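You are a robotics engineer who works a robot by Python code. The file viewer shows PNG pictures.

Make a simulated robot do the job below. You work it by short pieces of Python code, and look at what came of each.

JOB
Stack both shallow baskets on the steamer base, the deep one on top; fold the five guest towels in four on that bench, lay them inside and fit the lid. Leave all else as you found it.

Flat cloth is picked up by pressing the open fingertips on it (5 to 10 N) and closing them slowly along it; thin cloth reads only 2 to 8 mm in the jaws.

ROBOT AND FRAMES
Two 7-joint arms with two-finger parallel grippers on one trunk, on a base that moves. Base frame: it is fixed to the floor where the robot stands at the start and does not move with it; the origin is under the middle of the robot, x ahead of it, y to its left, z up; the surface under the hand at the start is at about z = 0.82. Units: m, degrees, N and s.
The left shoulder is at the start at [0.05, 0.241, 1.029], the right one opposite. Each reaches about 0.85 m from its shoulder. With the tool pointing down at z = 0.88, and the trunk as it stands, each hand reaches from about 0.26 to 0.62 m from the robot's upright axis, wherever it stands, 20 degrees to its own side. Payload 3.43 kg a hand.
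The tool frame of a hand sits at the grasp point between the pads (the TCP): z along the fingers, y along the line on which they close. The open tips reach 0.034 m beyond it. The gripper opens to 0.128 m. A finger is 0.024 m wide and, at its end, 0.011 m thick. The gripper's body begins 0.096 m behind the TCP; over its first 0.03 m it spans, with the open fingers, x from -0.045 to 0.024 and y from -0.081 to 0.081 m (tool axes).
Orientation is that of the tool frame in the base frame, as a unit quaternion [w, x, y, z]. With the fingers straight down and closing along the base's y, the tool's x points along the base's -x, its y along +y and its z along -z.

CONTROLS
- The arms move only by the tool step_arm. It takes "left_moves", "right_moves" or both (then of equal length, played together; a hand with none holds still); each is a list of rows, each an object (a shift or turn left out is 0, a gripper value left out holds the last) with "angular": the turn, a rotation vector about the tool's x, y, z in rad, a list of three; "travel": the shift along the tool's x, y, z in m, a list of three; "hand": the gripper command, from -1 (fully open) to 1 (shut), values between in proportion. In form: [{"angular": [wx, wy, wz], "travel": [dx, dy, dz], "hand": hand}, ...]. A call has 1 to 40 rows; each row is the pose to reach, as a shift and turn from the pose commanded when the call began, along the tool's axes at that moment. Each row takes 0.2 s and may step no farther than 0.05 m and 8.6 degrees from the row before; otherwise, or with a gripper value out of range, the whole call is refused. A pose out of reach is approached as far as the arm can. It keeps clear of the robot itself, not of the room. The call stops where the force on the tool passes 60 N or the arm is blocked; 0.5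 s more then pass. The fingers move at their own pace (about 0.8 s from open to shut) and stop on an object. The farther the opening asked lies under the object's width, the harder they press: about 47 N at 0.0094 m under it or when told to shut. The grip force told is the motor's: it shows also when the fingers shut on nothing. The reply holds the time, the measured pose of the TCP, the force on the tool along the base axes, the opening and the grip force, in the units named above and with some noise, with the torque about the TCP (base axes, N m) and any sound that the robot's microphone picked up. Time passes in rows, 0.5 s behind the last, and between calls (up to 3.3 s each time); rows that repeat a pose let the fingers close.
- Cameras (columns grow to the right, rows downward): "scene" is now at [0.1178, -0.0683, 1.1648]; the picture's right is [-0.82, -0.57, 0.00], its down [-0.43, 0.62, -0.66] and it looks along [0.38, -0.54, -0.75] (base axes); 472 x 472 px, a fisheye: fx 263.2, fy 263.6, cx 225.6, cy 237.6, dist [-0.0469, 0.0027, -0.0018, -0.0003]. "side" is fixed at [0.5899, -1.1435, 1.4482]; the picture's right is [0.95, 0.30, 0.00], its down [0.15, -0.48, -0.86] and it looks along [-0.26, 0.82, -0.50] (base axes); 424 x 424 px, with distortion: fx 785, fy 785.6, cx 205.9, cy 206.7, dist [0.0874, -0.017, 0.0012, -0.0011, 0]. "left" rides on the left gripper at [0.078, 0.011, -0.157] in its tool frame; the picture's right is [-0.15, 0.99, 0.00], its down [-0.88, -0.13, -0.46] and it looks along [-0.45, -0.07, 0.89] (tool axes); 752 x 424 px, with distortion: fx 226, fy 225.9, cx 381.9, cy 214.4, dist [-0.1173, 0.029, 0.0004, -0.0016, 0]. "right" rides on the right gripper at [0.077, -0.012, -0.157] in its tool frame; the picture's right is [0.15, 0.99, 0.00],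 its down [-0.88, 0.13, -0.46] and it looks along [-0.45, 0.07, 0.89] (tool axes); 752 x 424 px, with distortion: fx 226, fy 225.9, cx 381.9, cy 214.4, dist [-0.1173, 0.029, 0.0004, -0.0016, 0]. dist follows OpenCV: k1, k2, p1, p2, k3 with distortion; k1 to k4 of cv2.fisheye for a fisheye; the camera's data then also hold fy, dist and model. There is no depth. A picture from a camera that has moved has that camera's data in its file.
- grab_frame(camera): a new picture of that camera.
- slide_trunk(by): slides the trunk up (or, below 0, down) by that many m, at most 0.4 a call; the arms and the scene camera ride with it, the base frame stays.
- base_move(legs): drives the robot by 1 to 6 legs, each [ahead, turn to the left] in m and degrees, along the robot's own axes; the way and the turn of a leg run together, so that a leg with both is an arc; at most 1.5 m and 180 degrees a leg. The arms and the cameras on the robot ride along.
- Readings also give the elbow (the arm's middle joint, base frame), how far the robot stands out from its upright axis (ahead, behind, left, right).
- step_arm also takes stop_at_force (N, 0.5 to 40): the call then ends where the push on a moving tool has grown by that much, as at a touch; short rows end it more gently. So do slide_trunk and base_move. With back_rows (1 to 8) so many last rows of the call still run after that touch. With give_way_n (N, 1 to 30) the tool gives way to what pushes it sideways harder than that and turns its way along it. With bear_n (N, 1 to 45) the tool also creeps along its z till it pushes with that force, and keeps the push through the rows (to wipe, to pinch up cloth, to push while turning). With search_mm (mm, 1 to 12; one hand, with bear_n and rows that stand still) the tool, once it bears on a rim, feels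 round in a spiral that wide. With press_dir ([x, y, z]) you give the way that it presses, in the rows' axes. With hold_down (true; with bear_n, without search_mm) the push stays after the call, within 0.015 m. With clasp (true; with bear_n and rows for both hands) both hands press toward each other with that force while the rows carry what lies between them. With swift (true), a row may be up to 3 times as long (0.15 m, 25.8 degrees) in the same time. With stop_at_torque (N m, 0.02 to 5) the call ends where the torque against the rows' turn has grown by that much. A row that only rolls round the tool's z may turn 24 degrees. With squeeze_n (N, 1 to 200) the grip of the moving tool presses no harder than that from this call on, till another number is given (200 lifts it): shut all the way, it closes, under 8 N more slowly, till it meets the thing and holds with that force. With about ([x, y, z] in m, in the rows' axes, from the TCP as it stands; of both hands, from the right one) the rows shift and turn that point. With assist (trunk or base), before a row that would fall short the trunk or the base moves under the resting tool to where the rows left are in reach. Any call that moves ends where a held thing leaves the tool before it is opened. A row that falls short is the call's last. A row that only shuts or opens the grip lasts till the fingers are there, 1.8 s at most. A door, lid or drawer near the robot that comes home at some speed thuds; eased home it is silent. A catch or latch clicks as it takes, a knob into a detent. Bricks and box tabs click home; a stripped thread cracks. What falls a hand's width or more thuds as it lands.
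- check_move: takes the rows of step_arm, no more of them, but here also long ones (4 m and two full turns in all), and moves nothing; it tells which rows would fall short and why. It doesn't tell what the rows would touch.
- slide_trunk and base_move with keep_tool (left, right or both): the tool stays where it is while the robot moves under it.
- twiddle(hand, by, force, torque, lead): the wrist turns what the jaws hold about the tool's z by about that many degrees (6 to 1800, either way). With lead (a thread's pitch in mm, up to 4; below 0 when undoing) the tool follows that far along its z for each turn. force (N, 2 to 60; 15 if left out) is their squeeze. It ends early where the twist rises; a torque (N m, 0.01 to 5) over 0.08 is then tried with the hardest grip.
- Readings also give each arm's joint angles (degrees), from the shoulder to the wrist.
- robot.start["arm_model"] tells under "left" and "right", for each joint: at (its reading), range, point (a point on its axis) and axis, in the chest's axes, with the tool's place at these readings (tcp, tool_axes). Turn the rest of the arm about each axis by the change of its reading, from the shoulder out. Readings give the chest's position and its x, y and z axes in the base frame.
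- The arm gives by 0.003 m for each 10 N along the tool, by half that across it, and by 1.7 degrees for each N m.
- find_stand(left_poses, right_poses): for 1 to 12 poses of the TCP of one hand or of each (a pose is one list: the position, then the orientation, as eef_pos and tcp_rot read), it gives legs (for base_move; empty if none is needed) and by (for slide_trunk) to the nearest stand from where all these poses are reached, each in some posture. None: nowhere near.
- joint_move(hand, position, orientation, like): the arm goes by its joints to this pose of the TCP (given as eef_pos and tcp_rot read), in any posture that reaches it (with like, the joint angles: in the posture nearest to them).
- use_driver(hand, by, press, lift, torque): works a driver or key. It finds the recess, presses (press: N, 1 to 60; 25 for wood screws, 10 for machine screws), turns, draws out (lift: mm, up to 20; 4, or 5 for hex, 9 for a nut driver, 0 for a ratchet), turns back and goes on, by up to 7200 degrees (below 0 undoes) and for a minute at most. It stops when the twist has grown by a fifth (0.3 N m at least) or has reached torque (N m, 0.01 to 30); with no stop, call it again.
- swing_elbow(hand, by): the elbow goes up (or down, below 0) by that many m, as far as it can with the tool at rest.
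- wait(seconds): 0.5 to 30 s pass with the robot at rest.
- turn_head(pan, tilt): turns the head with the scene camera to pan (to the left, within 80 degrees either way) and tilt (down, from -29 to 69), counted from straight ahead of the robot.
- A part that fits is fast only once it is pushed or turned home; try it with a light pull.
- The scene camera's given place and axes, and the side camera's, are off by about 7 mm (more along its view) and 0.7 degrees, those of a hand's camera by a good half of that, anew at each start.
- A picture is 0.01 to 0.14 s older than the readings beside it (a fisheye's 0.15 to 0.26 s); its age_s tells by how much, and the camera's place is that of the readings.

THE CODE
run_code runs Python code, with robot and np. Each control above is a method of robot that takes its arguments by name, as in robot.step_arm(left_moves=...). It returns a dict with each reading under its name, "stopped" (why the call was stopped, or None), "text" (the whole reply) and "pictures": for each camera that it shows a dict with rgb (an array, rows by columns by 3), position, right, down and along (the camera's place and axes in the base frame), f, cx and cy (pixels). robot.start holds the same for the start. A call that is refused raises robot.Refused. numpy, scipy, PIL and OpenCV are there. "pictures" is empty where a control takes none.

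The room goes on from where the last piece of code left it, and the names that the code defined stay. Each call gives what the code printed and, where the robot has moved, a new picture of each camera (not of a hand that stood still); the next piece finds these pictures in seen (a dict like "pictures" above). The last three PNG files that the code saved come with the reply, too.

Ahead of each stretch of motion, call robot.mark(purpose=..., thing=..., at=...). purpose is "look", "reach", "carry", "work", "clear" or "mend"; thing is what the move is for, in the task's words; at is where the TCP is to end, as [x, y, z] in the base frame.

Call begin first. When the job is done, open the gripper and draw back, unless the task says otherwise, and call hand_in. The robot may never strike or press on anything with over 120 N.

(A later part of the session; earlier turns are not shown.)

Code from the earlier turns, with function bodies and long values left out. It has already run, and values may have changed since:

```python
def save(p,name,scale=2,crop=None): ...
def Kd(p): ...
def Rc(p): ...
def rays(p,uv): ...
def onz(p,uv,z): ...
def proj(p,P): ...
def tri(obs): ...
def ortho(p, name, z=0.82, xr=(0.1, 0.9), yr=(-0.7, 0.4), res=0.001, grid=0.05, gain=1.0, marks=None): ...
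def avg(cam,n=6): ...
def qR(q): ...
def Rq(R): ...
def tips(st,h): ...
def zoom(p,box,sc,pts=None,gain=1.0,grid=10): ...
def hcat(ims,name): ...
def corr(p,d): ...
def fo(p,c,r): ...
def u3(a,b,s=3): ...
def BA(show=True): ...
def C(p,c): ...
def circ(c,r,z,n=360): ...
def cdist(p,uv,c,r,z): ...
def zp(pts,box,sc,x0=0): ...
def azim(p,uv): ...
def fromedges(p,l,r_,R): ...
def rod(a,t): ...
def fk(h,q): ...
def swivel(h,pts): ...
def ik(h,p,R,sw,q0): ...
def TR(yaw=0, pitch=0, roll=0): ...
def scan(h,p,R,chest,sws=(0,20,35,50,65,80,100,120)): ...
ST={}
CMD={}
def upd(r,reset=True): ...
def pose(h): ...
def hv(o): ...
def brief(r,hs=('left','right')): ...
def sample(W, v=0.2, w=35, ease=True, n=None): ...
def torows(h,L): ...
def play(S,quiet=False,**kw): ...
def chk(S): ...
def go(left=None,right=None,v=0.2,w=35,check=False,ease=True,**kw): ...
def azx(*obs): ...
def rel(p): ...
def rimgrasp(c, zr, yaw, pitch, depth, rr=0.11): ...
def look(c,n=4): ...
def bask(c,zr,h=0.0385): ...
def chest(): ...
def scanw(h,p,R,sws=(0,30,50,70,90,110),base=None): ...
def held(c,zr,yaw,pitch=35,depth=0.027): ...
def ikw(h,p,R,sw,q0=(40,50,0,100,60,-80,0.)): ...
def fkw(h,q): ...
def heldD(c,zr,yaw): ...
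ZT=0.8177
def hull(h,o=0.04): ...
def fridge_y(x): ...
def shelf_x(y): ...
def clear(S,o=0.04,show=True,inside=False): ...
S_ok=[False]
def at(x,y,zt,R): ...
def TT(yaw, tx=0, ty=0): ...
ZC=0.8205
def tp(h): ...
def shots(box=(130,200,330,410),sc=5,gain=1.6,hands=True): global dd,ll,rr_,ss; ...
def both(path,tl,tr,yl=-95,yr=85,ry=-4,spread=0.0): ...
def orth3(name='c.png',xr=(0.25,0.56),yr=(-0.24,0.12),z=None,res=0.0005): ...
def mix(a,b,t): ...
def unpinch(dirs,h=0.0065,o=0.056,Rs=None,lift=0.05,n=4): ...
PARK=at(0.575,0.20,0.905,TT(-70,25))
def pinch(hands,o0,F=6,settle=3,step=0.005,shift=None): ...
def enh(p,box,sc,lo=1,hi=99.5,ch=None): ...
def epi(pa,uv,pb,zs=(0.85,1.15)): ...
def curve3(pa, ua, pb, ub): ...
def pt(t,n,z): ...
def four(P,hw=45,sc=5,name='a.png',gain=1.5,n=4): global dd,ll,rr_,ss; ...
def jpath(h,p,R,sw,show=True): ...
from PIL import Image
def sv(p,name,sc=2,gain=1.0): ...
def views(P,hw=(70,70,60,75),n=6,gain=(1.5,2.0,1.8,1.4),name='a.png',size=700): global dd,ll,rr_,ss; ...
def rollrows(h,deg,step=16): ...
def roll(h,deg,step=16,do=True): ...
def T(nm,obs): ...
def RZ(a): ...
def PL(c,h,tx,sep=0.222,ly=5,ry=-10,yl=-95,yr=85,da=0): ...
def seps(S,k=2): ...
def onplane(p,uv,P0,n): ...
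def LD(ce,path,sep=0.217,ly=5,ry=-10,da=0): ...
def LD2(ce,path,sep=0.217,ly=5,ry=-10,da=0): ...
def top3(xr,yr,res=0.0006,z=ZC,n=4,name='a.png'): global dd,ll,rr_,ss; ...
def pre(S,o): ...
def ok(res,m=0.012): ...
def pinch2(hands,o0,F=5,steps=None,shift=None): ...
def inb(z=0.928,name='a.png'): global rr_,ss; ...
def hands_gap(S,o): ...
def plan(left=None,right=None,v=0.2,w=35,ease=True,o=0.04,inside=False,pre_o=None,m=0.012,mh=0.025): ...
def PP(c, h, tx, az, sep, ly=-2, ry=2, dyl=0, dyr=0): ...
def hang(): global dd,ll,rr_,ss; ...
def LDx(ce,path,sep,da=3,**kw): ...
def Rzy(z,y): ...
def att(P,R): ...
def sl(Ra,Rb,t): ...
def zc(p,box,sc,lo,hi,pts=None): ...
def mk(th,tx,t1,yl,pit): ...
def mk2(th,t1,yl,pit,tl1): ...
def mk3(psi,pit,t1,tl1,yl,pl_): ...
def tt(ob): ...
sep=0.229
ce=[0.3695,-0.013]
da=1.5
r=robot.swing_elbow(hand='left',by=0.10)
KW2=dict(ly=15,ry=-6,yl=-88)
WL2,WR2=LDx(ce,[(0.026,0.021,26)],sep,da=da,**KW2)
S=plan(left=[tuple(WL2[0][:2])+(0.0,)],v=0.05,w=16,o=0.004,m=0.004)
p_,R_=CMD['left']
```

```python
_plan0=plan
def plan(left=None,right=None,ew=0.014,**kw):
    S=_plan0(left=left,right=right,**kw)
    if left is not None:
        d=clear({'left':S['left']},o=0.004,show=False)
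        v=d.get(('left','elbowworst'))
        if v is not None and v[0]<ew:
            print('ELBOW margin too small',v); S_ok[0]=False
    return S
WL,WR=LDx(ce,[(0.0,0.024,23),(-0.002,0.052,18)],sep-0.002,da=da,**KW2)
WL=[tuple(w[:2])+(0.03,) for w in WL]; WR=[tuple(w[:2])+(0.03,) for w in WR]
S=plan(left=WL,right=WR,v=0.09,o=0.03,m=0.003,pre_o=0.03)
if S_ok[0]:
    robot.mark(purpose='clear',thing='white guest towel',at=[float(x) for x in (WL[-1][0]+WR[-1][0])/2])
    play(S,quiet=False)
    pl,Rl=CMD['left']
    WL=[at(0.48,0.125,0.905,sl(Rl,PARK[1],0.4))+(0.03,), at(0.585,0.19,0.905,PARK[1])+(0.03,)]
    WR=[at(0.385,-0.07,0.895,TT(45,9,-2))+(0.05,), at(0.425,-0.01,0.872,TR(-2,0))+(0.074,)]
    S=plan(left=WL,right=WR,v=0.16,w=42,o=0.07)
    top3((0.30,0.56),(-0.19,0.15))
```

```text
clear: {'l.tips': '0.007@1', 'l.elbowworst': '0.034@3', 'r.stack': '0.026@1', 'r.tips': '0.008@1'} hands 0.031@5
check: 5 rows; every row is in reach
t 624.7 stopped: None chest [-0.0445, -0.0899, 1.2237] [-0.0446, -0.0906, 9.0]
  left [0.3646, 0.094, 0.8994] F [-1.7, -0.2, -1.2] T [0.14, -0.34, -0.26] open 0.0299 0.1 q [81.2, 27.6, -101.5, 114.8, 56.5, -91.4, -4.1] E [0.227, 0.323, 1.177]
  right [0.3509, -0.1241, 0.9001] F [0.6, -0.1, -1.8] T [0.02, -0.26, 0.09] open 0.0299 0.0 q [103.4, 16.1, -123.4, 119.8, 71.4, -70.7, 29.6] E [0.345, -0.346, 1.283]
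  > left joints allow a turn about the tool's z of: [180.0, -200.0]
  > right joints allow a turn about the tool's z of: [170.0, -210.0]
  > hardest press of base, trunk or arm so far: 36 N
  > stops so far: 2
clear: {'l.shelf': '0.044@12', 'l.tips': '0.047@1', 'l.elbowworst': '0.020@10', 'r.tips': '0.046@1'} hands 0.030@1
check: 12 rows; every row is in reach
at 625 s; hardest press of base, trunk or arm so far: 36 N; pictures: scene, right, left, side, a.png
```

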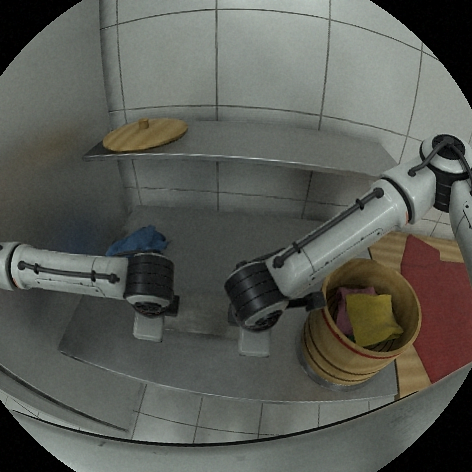

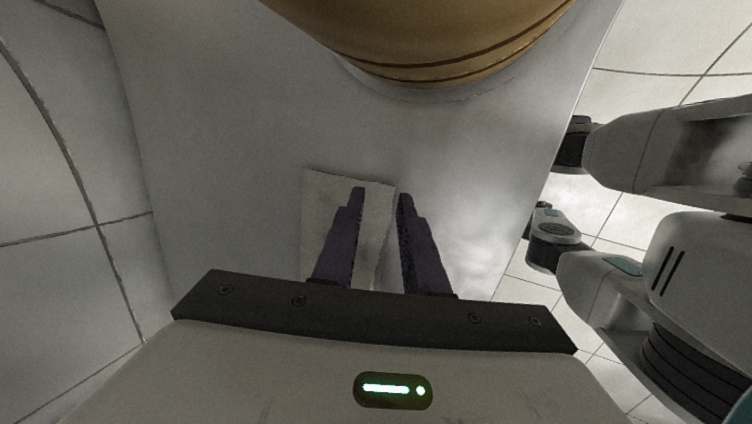

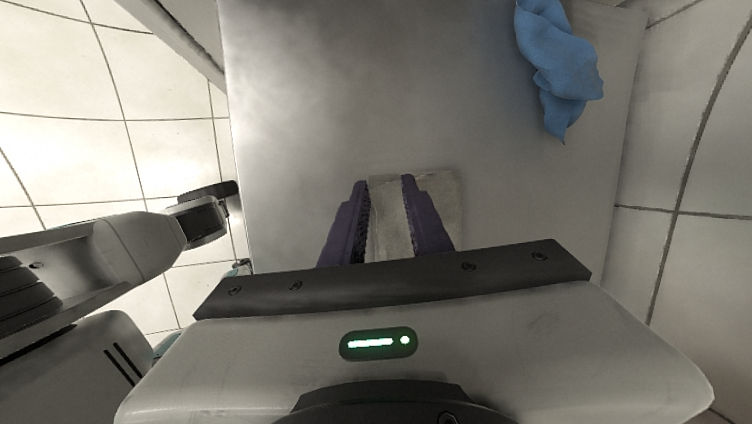

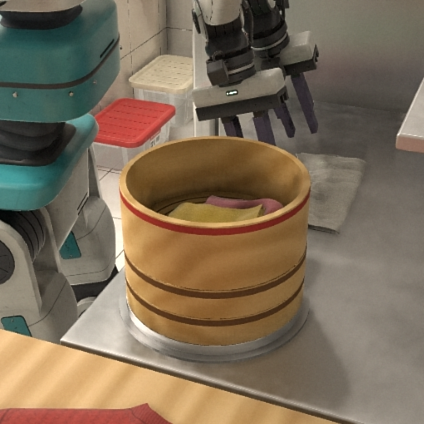

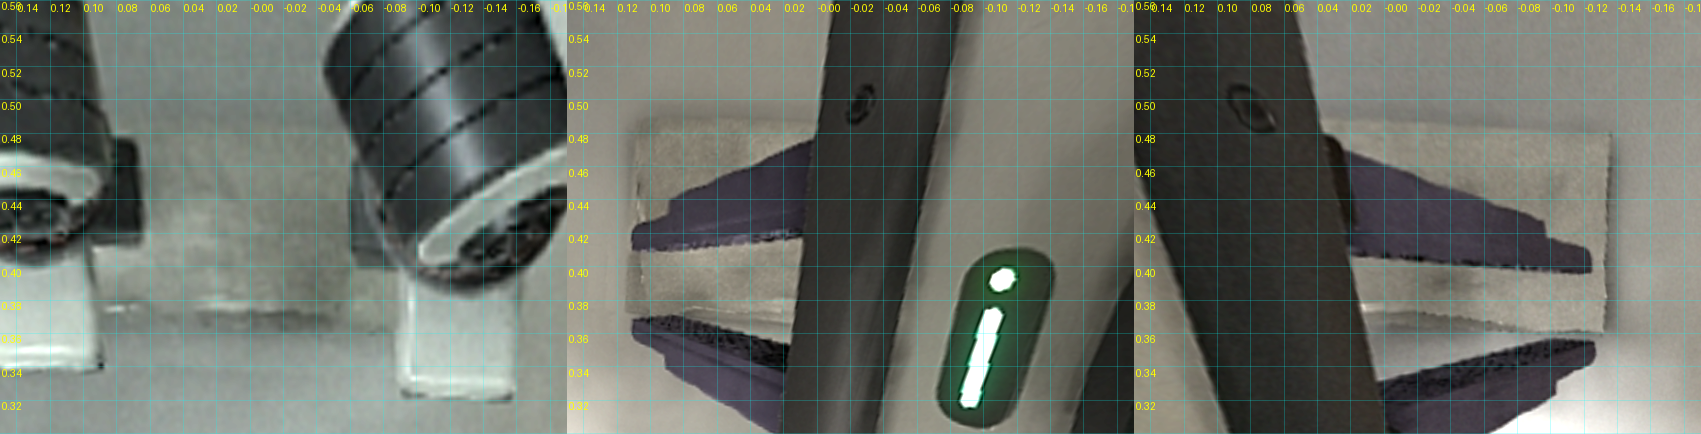

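```python
if S_ok[0]:
    robot.mark(purpose='reach',thing='white guest towel',at=[0.425,-0.01,0.8575])
    play(S)
    rr_=look('right',12); ss=look('scene',12)
    def oc(p,lo,hi,xr,yr,res,z=0.8205):
        q=dict(p); a=np.clip((p['rgb'].astype(float)-lo)/(hi-lo),0,1)*255; q['rgb']=a.astype(p['rgb'].dtype) if p['rgb'].dtype==np.uint8 else a
        return ortho(q,None,z=z,xr=xr,yr=yr,res=res,grid=0.02,gain=1.0)
    try:
        hcat([oc(rr_,40,150,(0.33,0.52),(-0.16,0.14),0.00035),oc(ss,55,125,(0.33,0.52),(-0.16,0.14),0.00035)],'a.png')
    except Exception as e:
        print(e); top3((0.32,0.52),(-0.17,0.15),res=0.0005)
```

```text
! left off by 0.0042 0.3
t 627.6 stopped: None chest [-0.0446, -0.0897, 1.2237] [-0.0446, -0.0906, 9.0]
  left [0.5701, 0.1935, 0.9335] F [-2.0, -0.2, 0.0] T [-0.02, -0.27, -0.09] open 0.0299 0.1 q [80.9, 32.3, -89.1, 74.6, 68.5, -64.1, -31.7] E [0.213, 0.343, 1.181]
  right [0.4259, -0.0115, 0.9041] F [1.0, 0.6, -1.5] T [-0.07, -0.16, -0.07] open 0.0738 0.0 q [92.4, 6.0, -109.2, 77.2, 97.0, -72.1, 80.4] E [0.35, -0.288, 1.23]
  > left joints allow a turn about the tool's z of: [140.0, -250.0]
  > right joints allow a turn about the tool's z of: [90.0, -250.0]
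  > hardest press of base, trunk or arm so far: 36 N
  > stops so far: 2
at 628 s; hardest press of base, trunk or arm so far: 36 N; pictures: scene, right, left, side, a.png
```

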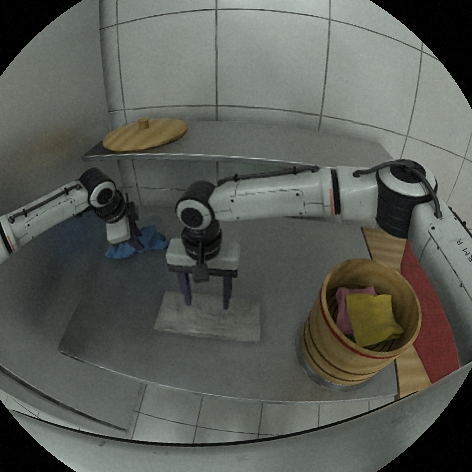

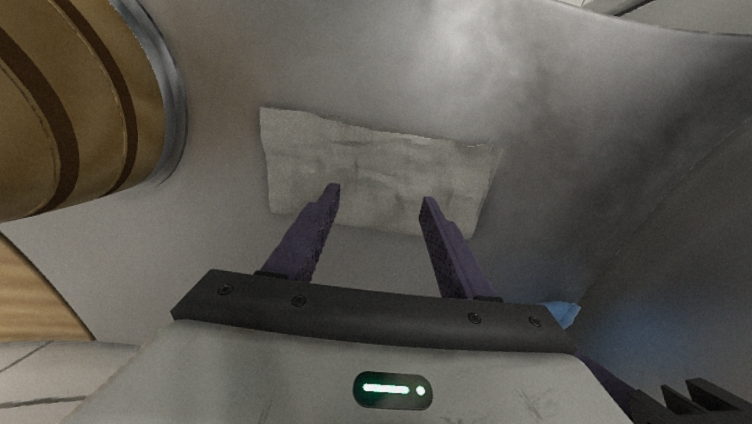

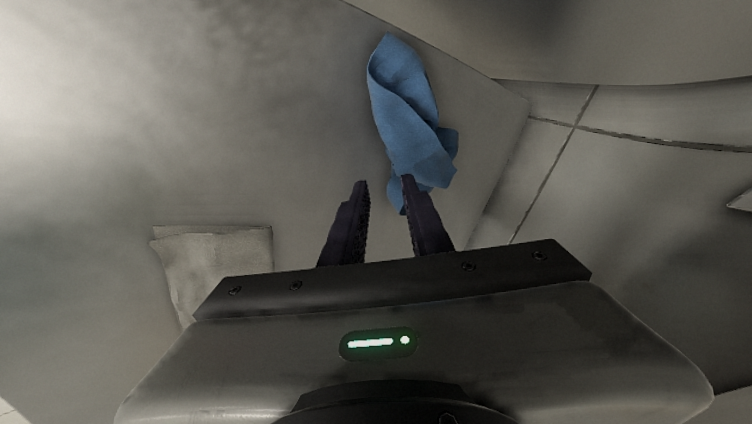

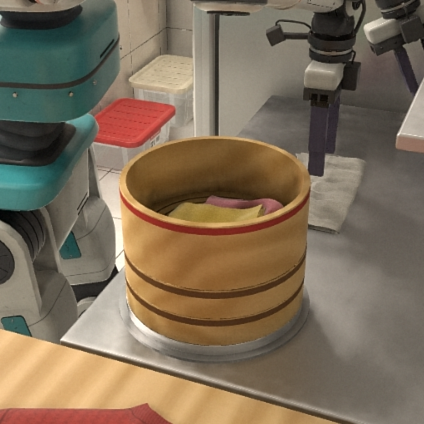

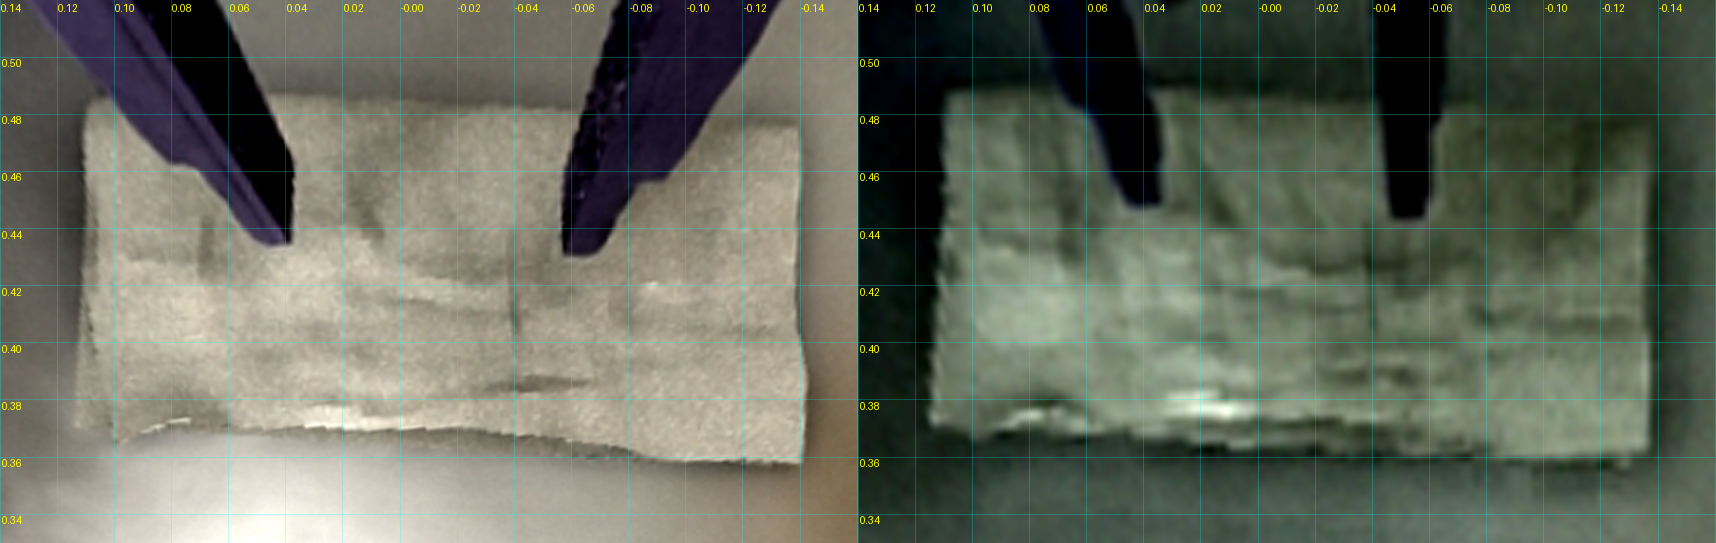

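```python
print(pose('right'),pose('left'))
```

```text
(array([ 0.4259, -0.0115,  0.9041]), array([[-9.99344215e-01,  3.59881959e-02, -3.99868843e-03],
       [ 3.59881959e-02,  9.99352212e-01,  7.19763917e-05],
       [ 3.99868843e-03, -7.19763917e-05, -9.99992003e-01]])) (array([0.5701, 0.1935, 0.9335]), array([[-3.11104974e-01,  8.53501362e-01,  4.18030047e-01],
       [ 9.39657018e-01,  3.42117008e-01,  8.00517134e-04],
       [-1.42331946e-01,  3.93053913e-01, -9.08432848e-01]]))
at 628 s; hardest press of base, trunk or arm so far: 36 N; pictures: none, as the robot has not moved
```

```python
print(ZC)
rr_=look('right',5); ss=look('scene',8); ll=look('left',4); dd=look('side',4)
hcat([oc(ss,20,140,(0.32,0.53),(-0.17,0.15),0.0005),oc(rr_,20,200,(0.32,0.53),(-0.17,0.15),0.0005)],'a.png')
Image.fromarray(ss['rgb'].astype(np.uint8)).resize((944,944)).save('b.png')
```

```text
0.8205
at 628 s; hardest press of base, trunk or arm so far: 36 N; pictures: a.png, b.png
```

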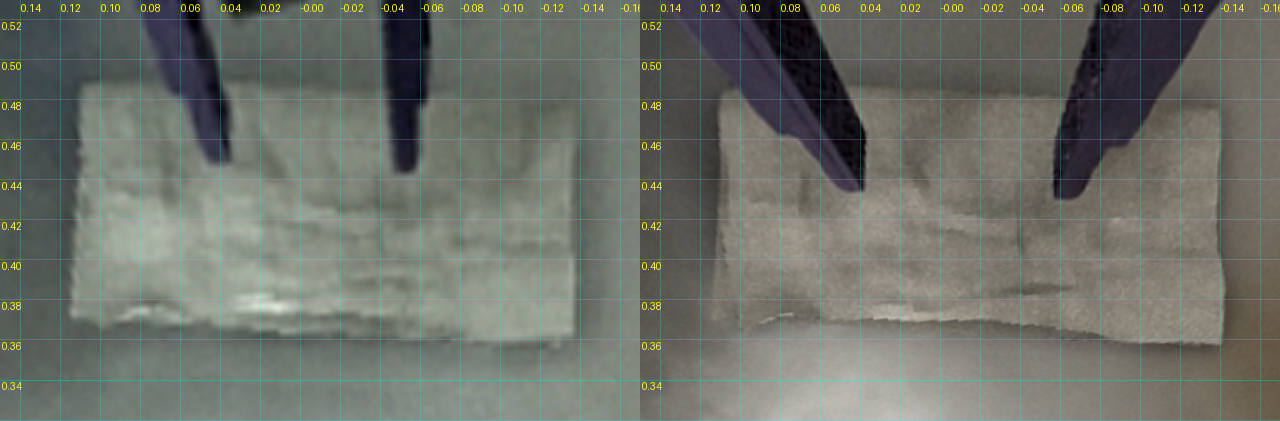

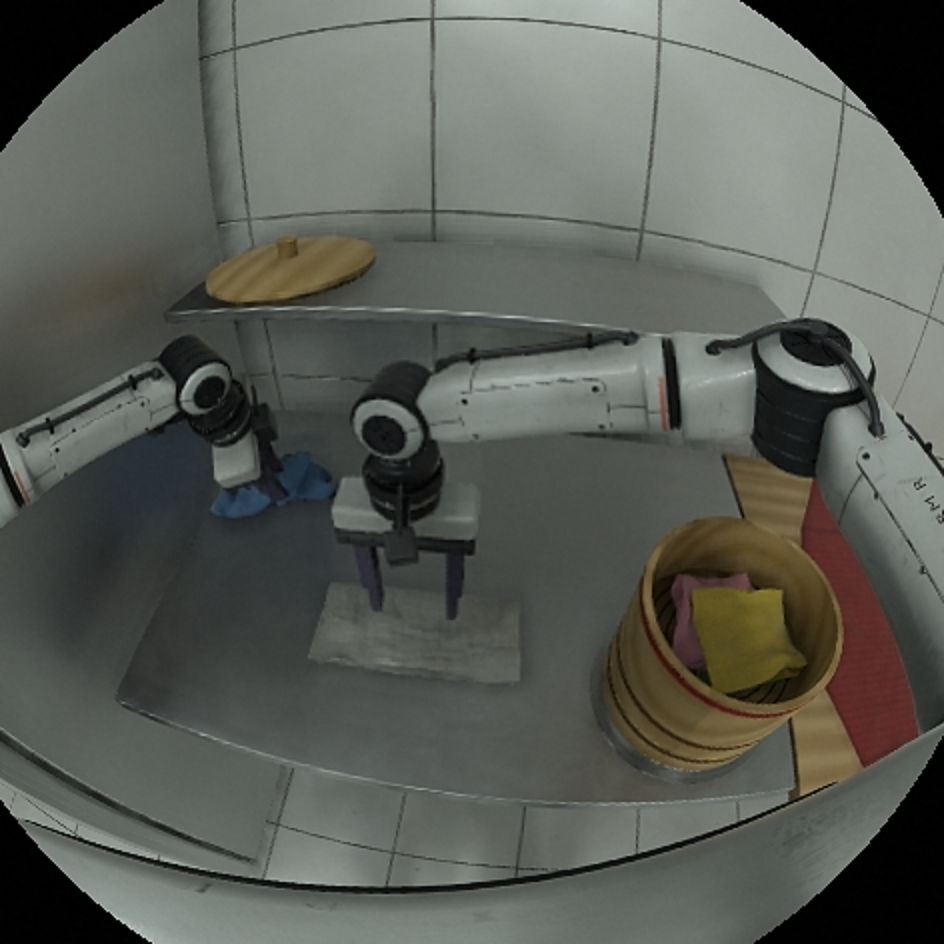

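```python
cx=0.4255
R0=TR(-2,0)
S=plan(right=[at(cx,-0.011,0.8235,R0)+(0.074,)],v=0.12,m=0,o=0.074)
if S_ok[0]:
    robot.mark(purpose='reach',thing='white towel (middle of the half-folded strip)',at=[cx,-0.011,0.8575])
    play(S)
    robot.mark(purpose='work',thing='white towel (pinch for second fold)',at=[cx,-0.011,0.853])
    r=pinch2(['right'],0.074,F=6)
    print(ST['right_opening'] if 'right_opening' in ST else [k for k in ST])
    rr_=look('right',5); ss=look('scene',8)
    hcat([oc(ss,20,160,(0.32,0.53),(-0.17,0.15),0.0005),oc(rr_,20,200,(0.32,0.53),(-0.17,0.15),0.0005)],'a.png')
```

```text
clear: {'r.tips': '0.006@4'} hands 0.068@1
check: 4 rows; every row is in reach
t 628.8 stopped: None chest [-0.0447, -0.0897, 1.2233] [-0.0446, -0.0906, 9.0]
  right [0.4259, -0.0129, 0.8559] F [0.5, 1.3, 0.0] T [-0.27, -0.16, 0.11] open 0.0738 0.1 q [87.8, 4.6, -112.4, 74.2, 94.5, -67.7, 79.6] E [0.348, -0.281, 1.204]
  > right joints allow a turn about the tool's z of: [90.0, -250.0]
  > hardest press of base, trunk or arm so far: 36 N
  > stops so far: 2
t 637.9 stopped: None chest [-0.045, -0.0898, 1.2232] [-0.0446, -0.0906, 9.0]
  right [0.4245, -0.0124, 0.8555] F [1.2, 1.7, 3.4] T [0.0, -0.18, 0.03] open 0.0041 47.5 q [87.6, 4.6, -112.0, 74.6, 93.5, -67.9, 80.2] E [0.348, -0.281, 1.203]
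  > right joints allow a turn about the tool's z of: [90.0, -250.0]
  > hardest press of base, trunk or arm so far: 36 N
  > stops so far: 2
pinch took 9.1
0.0041
at 638 s; hardest press of base, trunk or arm so far: 36 N; pictures: scene, right, side, a.png
```

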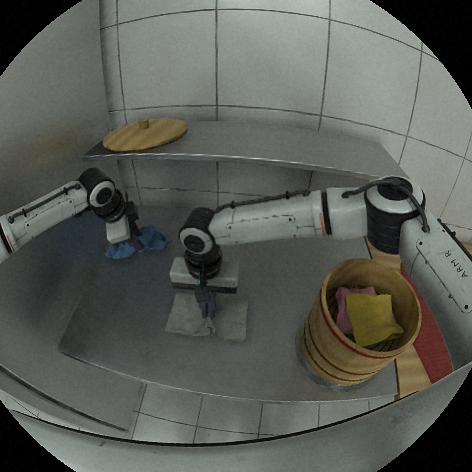

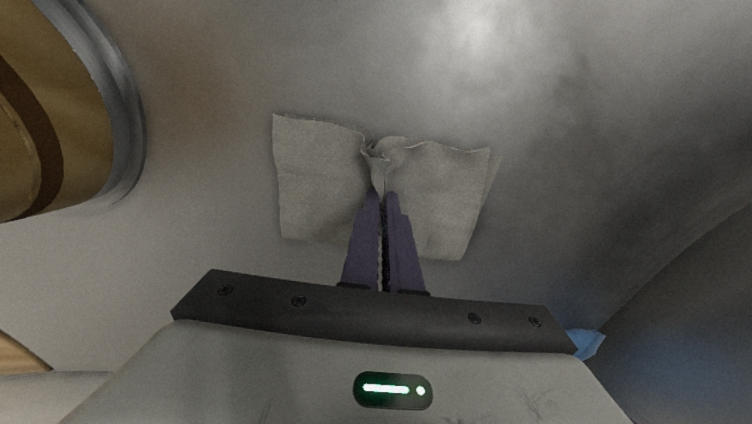

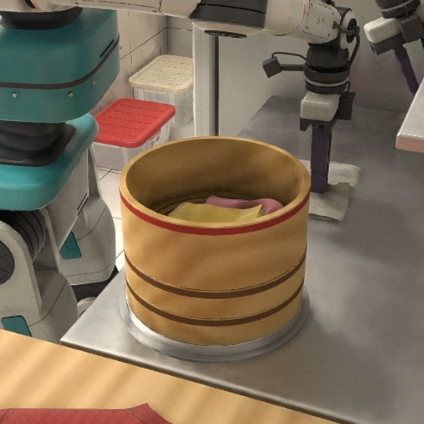

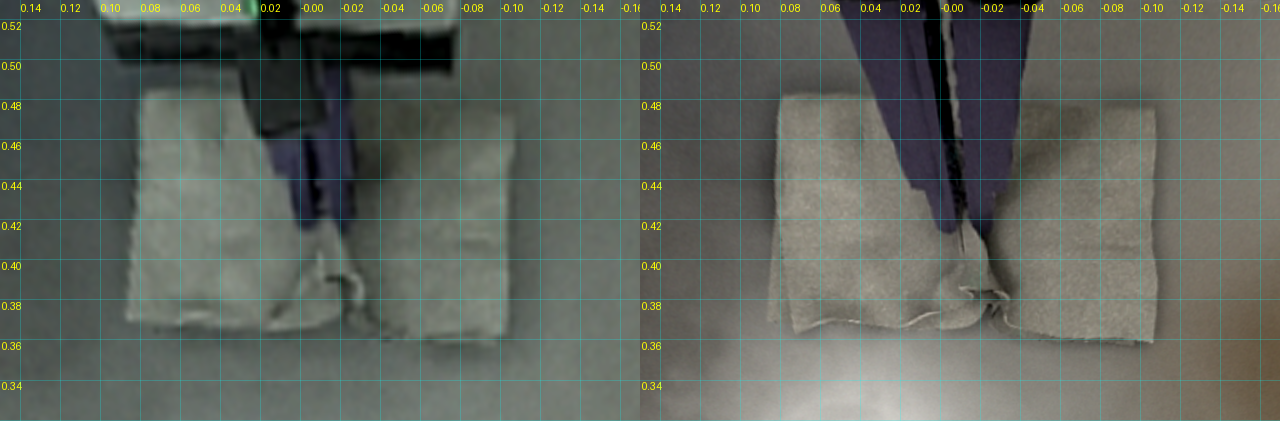

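```python
cx=0.425
W=[at(cx,-0.004,0.865,TT(-2,0,3)),at(cx,0.03,ZT+0.10,TT(-1,0,13)),at(cx,0.066,ZT+0.128,TT(0,0,20))]
S=plan(right=W,v=0.13,m=0,o=0.004)
if S_ok[0]:
    robot.mark(purpose='work',thing='white towel (second fold: lift by the middle)',at=list(W[-1][0]))
    play(S)
    views(np.array([cx,0.06,ZT+0.07]),hw=(110,110,60,75))
```

```text
clear: {'r.tips': '0.017@1'} hands 0.058@7
check: 7 rows; every row is in reach
t 639.9 stopped: None chest [-0.0446, -0.0897, 1.2215] [-0.0446, -0.0906, 9.0]
  right [0.4251, 0.0546, 0.976] F [0.7, -0.5, -0.8] T [0.06, -0.1, -0.01] open 0.0041 46.9 q [93.8, 11.0, -99.5, 82.2, 99.5, -62.4, 77.9] E [0.351, -0.314, 1.239]
  > right joints allow a turn about the tool's z of: [120.0, -250.0]
  > hardest press of base, trunk or arm so far: 36 N
  > stops so far: 2
at 641 s; hardest press of base, trunk or arm so far: 36 N; pictures: scene, right, side, a.png
```

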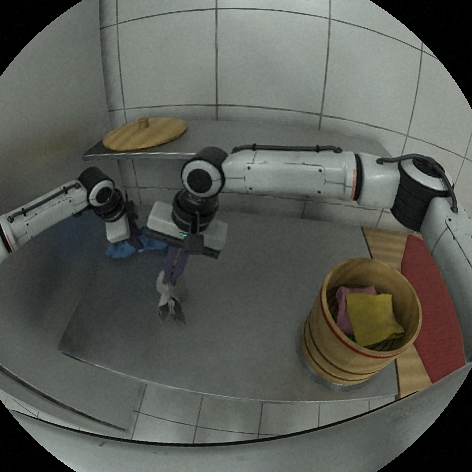

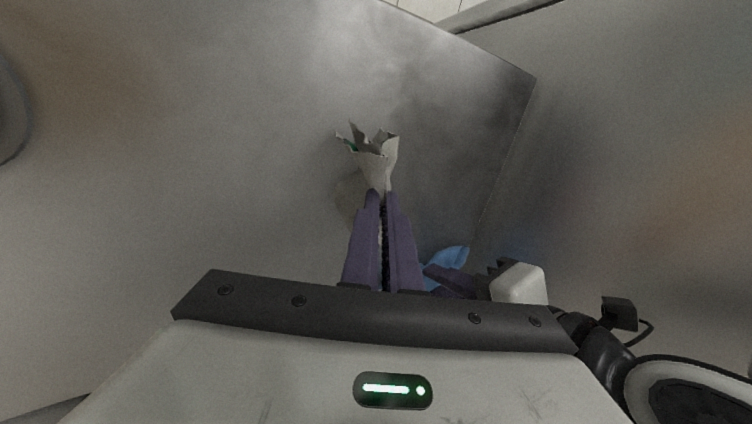

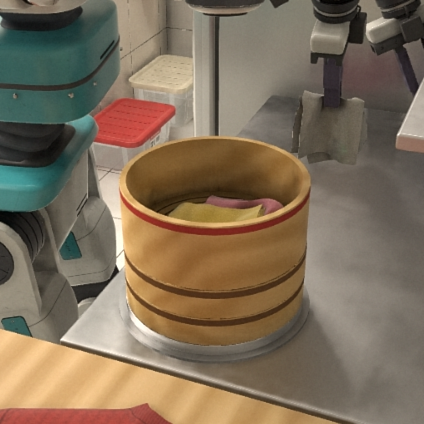

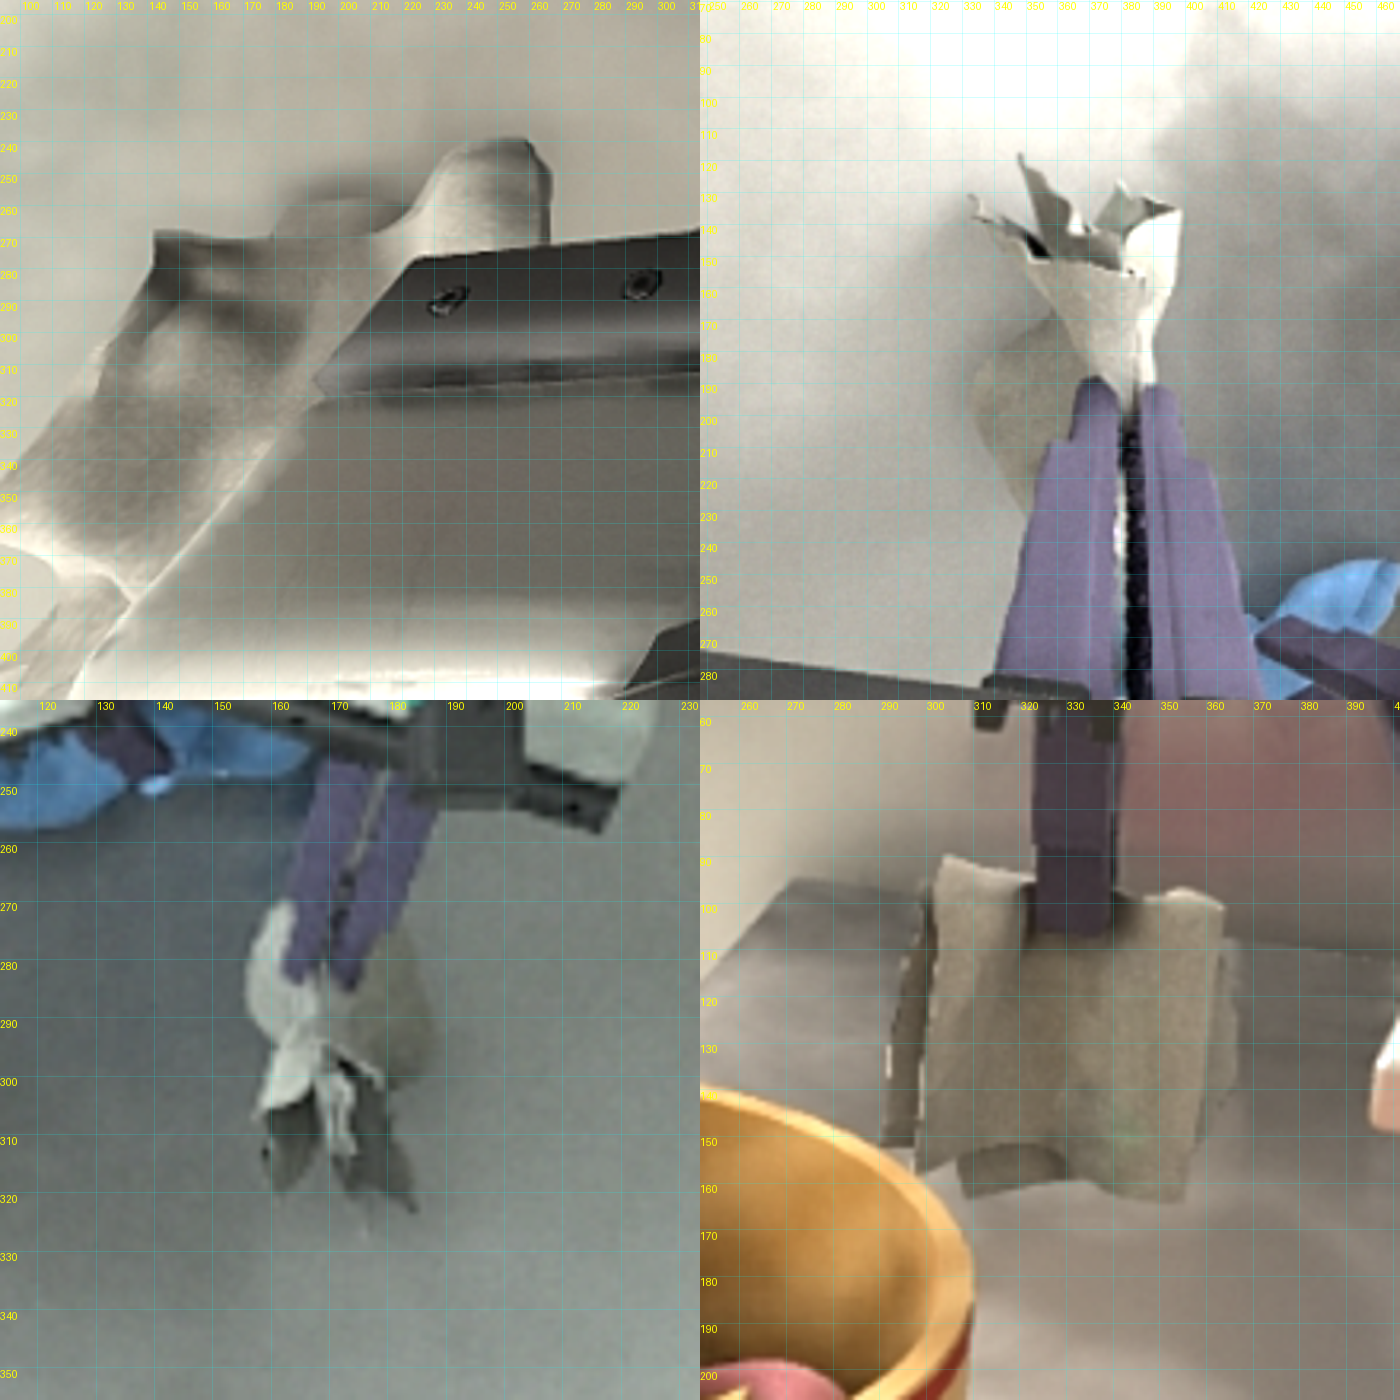

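```python
W=[at(cx,0.038,ZT+0.104,TT(0,0,24)),at(cx,-0.012,ZT+0.06,TT(0,0,26)),at(cx,-0.054,ZT+0.019,TT(0,0,26))]
S=plan(right=W,v=0.16,m=0,o=0.004)
if S_ok[0]:
    robot.mark(purpose='work',thing='white towel (second fold: lay down in four)',at=list(W[-1][0]))
    play(S)
    rr_=look('right',5); ss=look('scene',8); dd=look('side',4)
    hcat([oc(ss,20,160,(0.32,0.53),(-0.13,0.11),0.0004),oc(rr_,20,200,(0.32,0.53),(-0.13,0.11),0.0004)],'a.png')
```

```text
clear: {'r.stack': '0.029@7', 'r.tips': '0.013@7'} hands 0.071@1
check: 7 rows; every row is in reach
t 643.0 stopped: None chest [-0.0446, -0.0897, 1.2234] [-0.0446, -0.0906, 9.0]
  right [0.4246, -0.0682, 0.8658] F [0.8, 0.3, -0.7] T [-0.1, -0.17, 0.15] open 0.0041 47.2 q [81.4, 33.8, -105.1, 95.9, 90.7, -47.0, 67.8] E [0.326, -0.436, 1.178]
  > right joints allow a turn about the tool's z of: [100.0, -240.0]
  > hardest press of base, trunk or arm so far: 36 N
  > stops so far: 2
at 643 s; hardest press of base, trunk or arm so far: 36 N; pictures: scene, right, side, a.png
```

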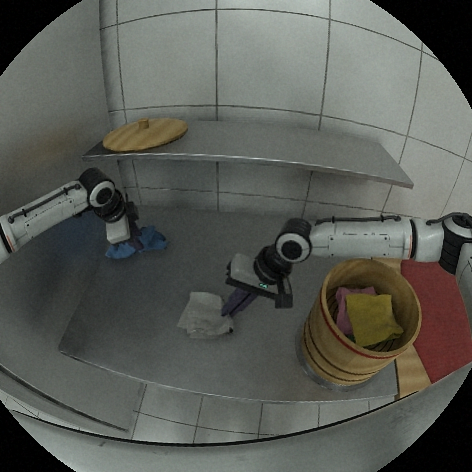

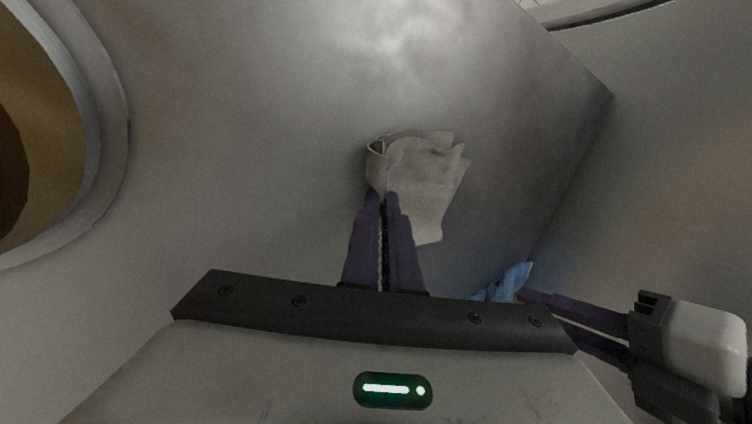

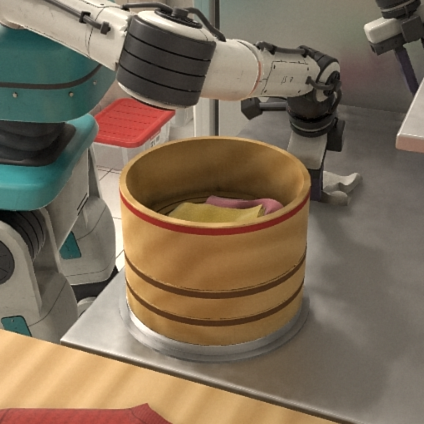

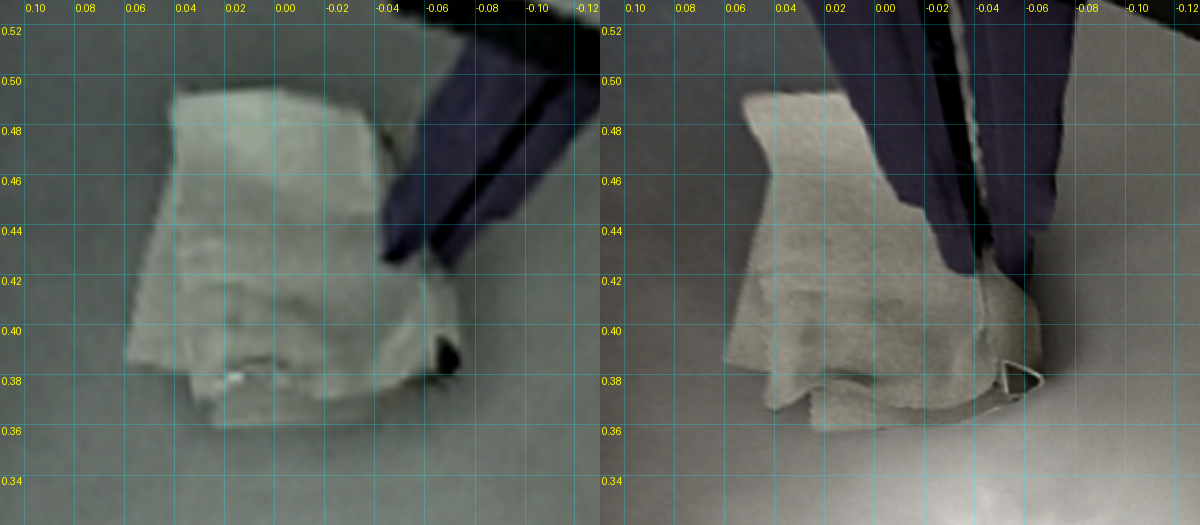

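```python
ll=look('left',5)
hcat([zc(dd,(290,150,380,225),8,40,200),zc(ss,(165,275,255,350),8,30,150)],'a.png')
hcat([zc(rr_,(350,115,490,255),6,30,170),zc(ll,(0,212,212,424),4,20,200)],'b.png')
```

```text
at 643 s; hardest press of base, trunk or arm so far: 36 N; pictures: a.png, b.png
```

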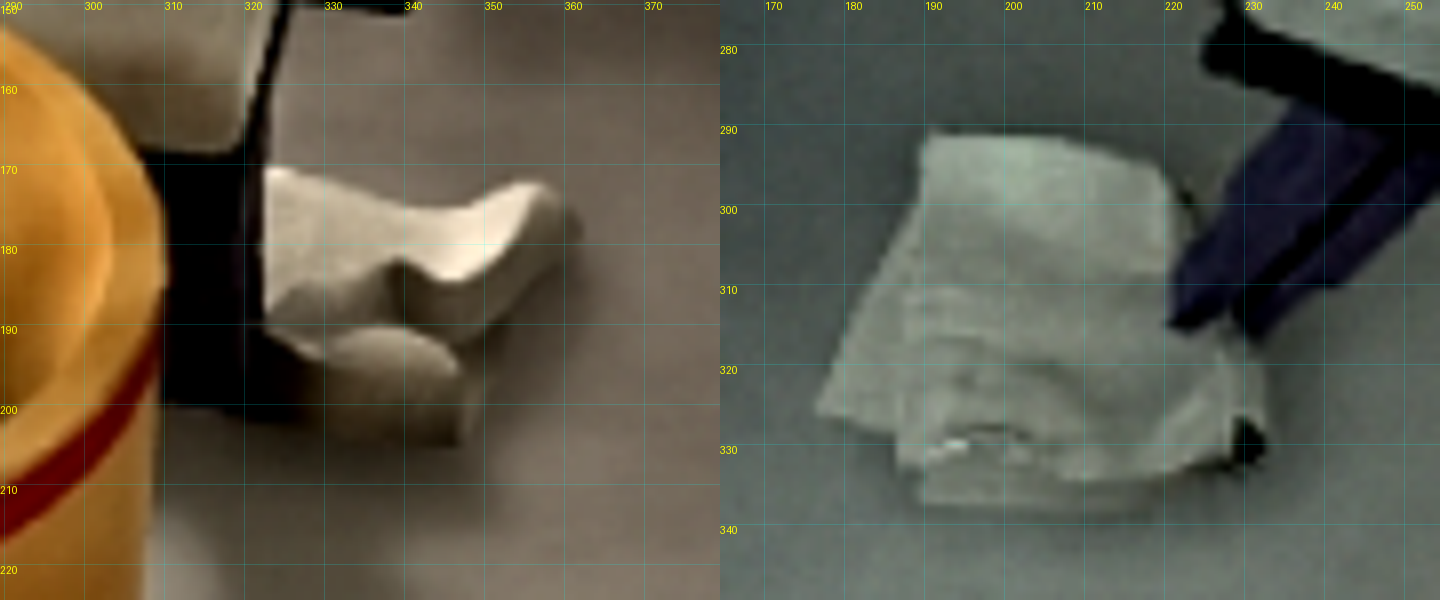

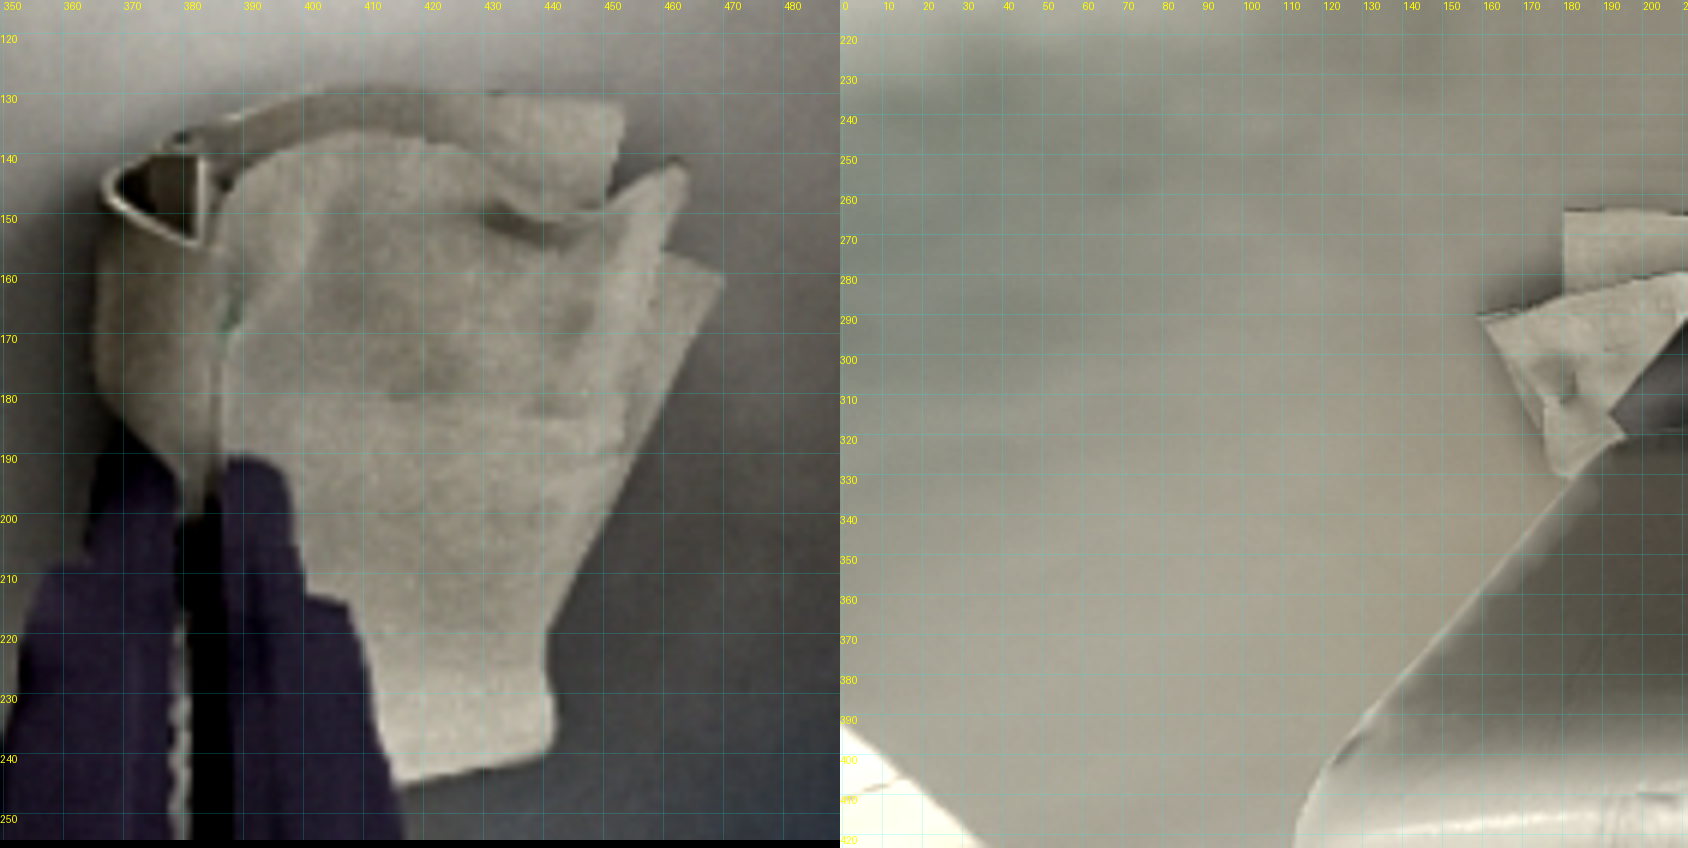

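```python
W=[at(cx,-0.060,ZT+0.024,TT(0,0,13))+(0.054,),at(cx,-0.062,ZT+0.03,TT(0,0,0))+(0.054,)]
S=plan(right=W,v=0.1,m=0,o=0.054,pre_o=0.04)
if S_ok[0]:
    robot.mark(purpose='clear',thing='white towel (folded in four on the bench)',at=list(W[-1][0]))
    play(S)
    rr_=look('right',5); ss=look('scene',8); dd=look('side',4)
    hcat([oc(ss,20,160,(0.32,0.53),(-0.13,0.11),0.0004),oc(rr_,20,200,(0.32,0.53),(-0.13,0.11),0.0004)],'a.png')
    hcat([zc(dd,(290,150,380,225),8,40,200),zc(ss,(165,275,255,350),8,30,150)],'b.png')
```

```text
clear: {'r.stack': '0.029@1', 'r.tips': '0.005@1'} hands 0.120@6
check: 6 rows; every row is in reach
t 645.0 stopped: None chest [-0.0446, -0.0898, 1.222] [-0.0446, -0.0906, 9.0]
  right [0.4244, -0.0615, 0.881] F [0.5, 0.8, -1.0] T [-0.18, -0.23, -0.04] open 0.0541 0.0 q [90.8, 14.5, -110.5, 85.2, 93.0, -70.0, 78.6] E [0.351, -0.334, 1.219]
  > right joints allow a turn about the tool's z of: [90.0, -250.0]
  > hardest press of base, trunk or arm so far: 36 N
  > stops so far: 2
at 645 s; hardest press of base, trunk or arm so far: 36 N; pictures: scene, right, side, a.png, b.png
```

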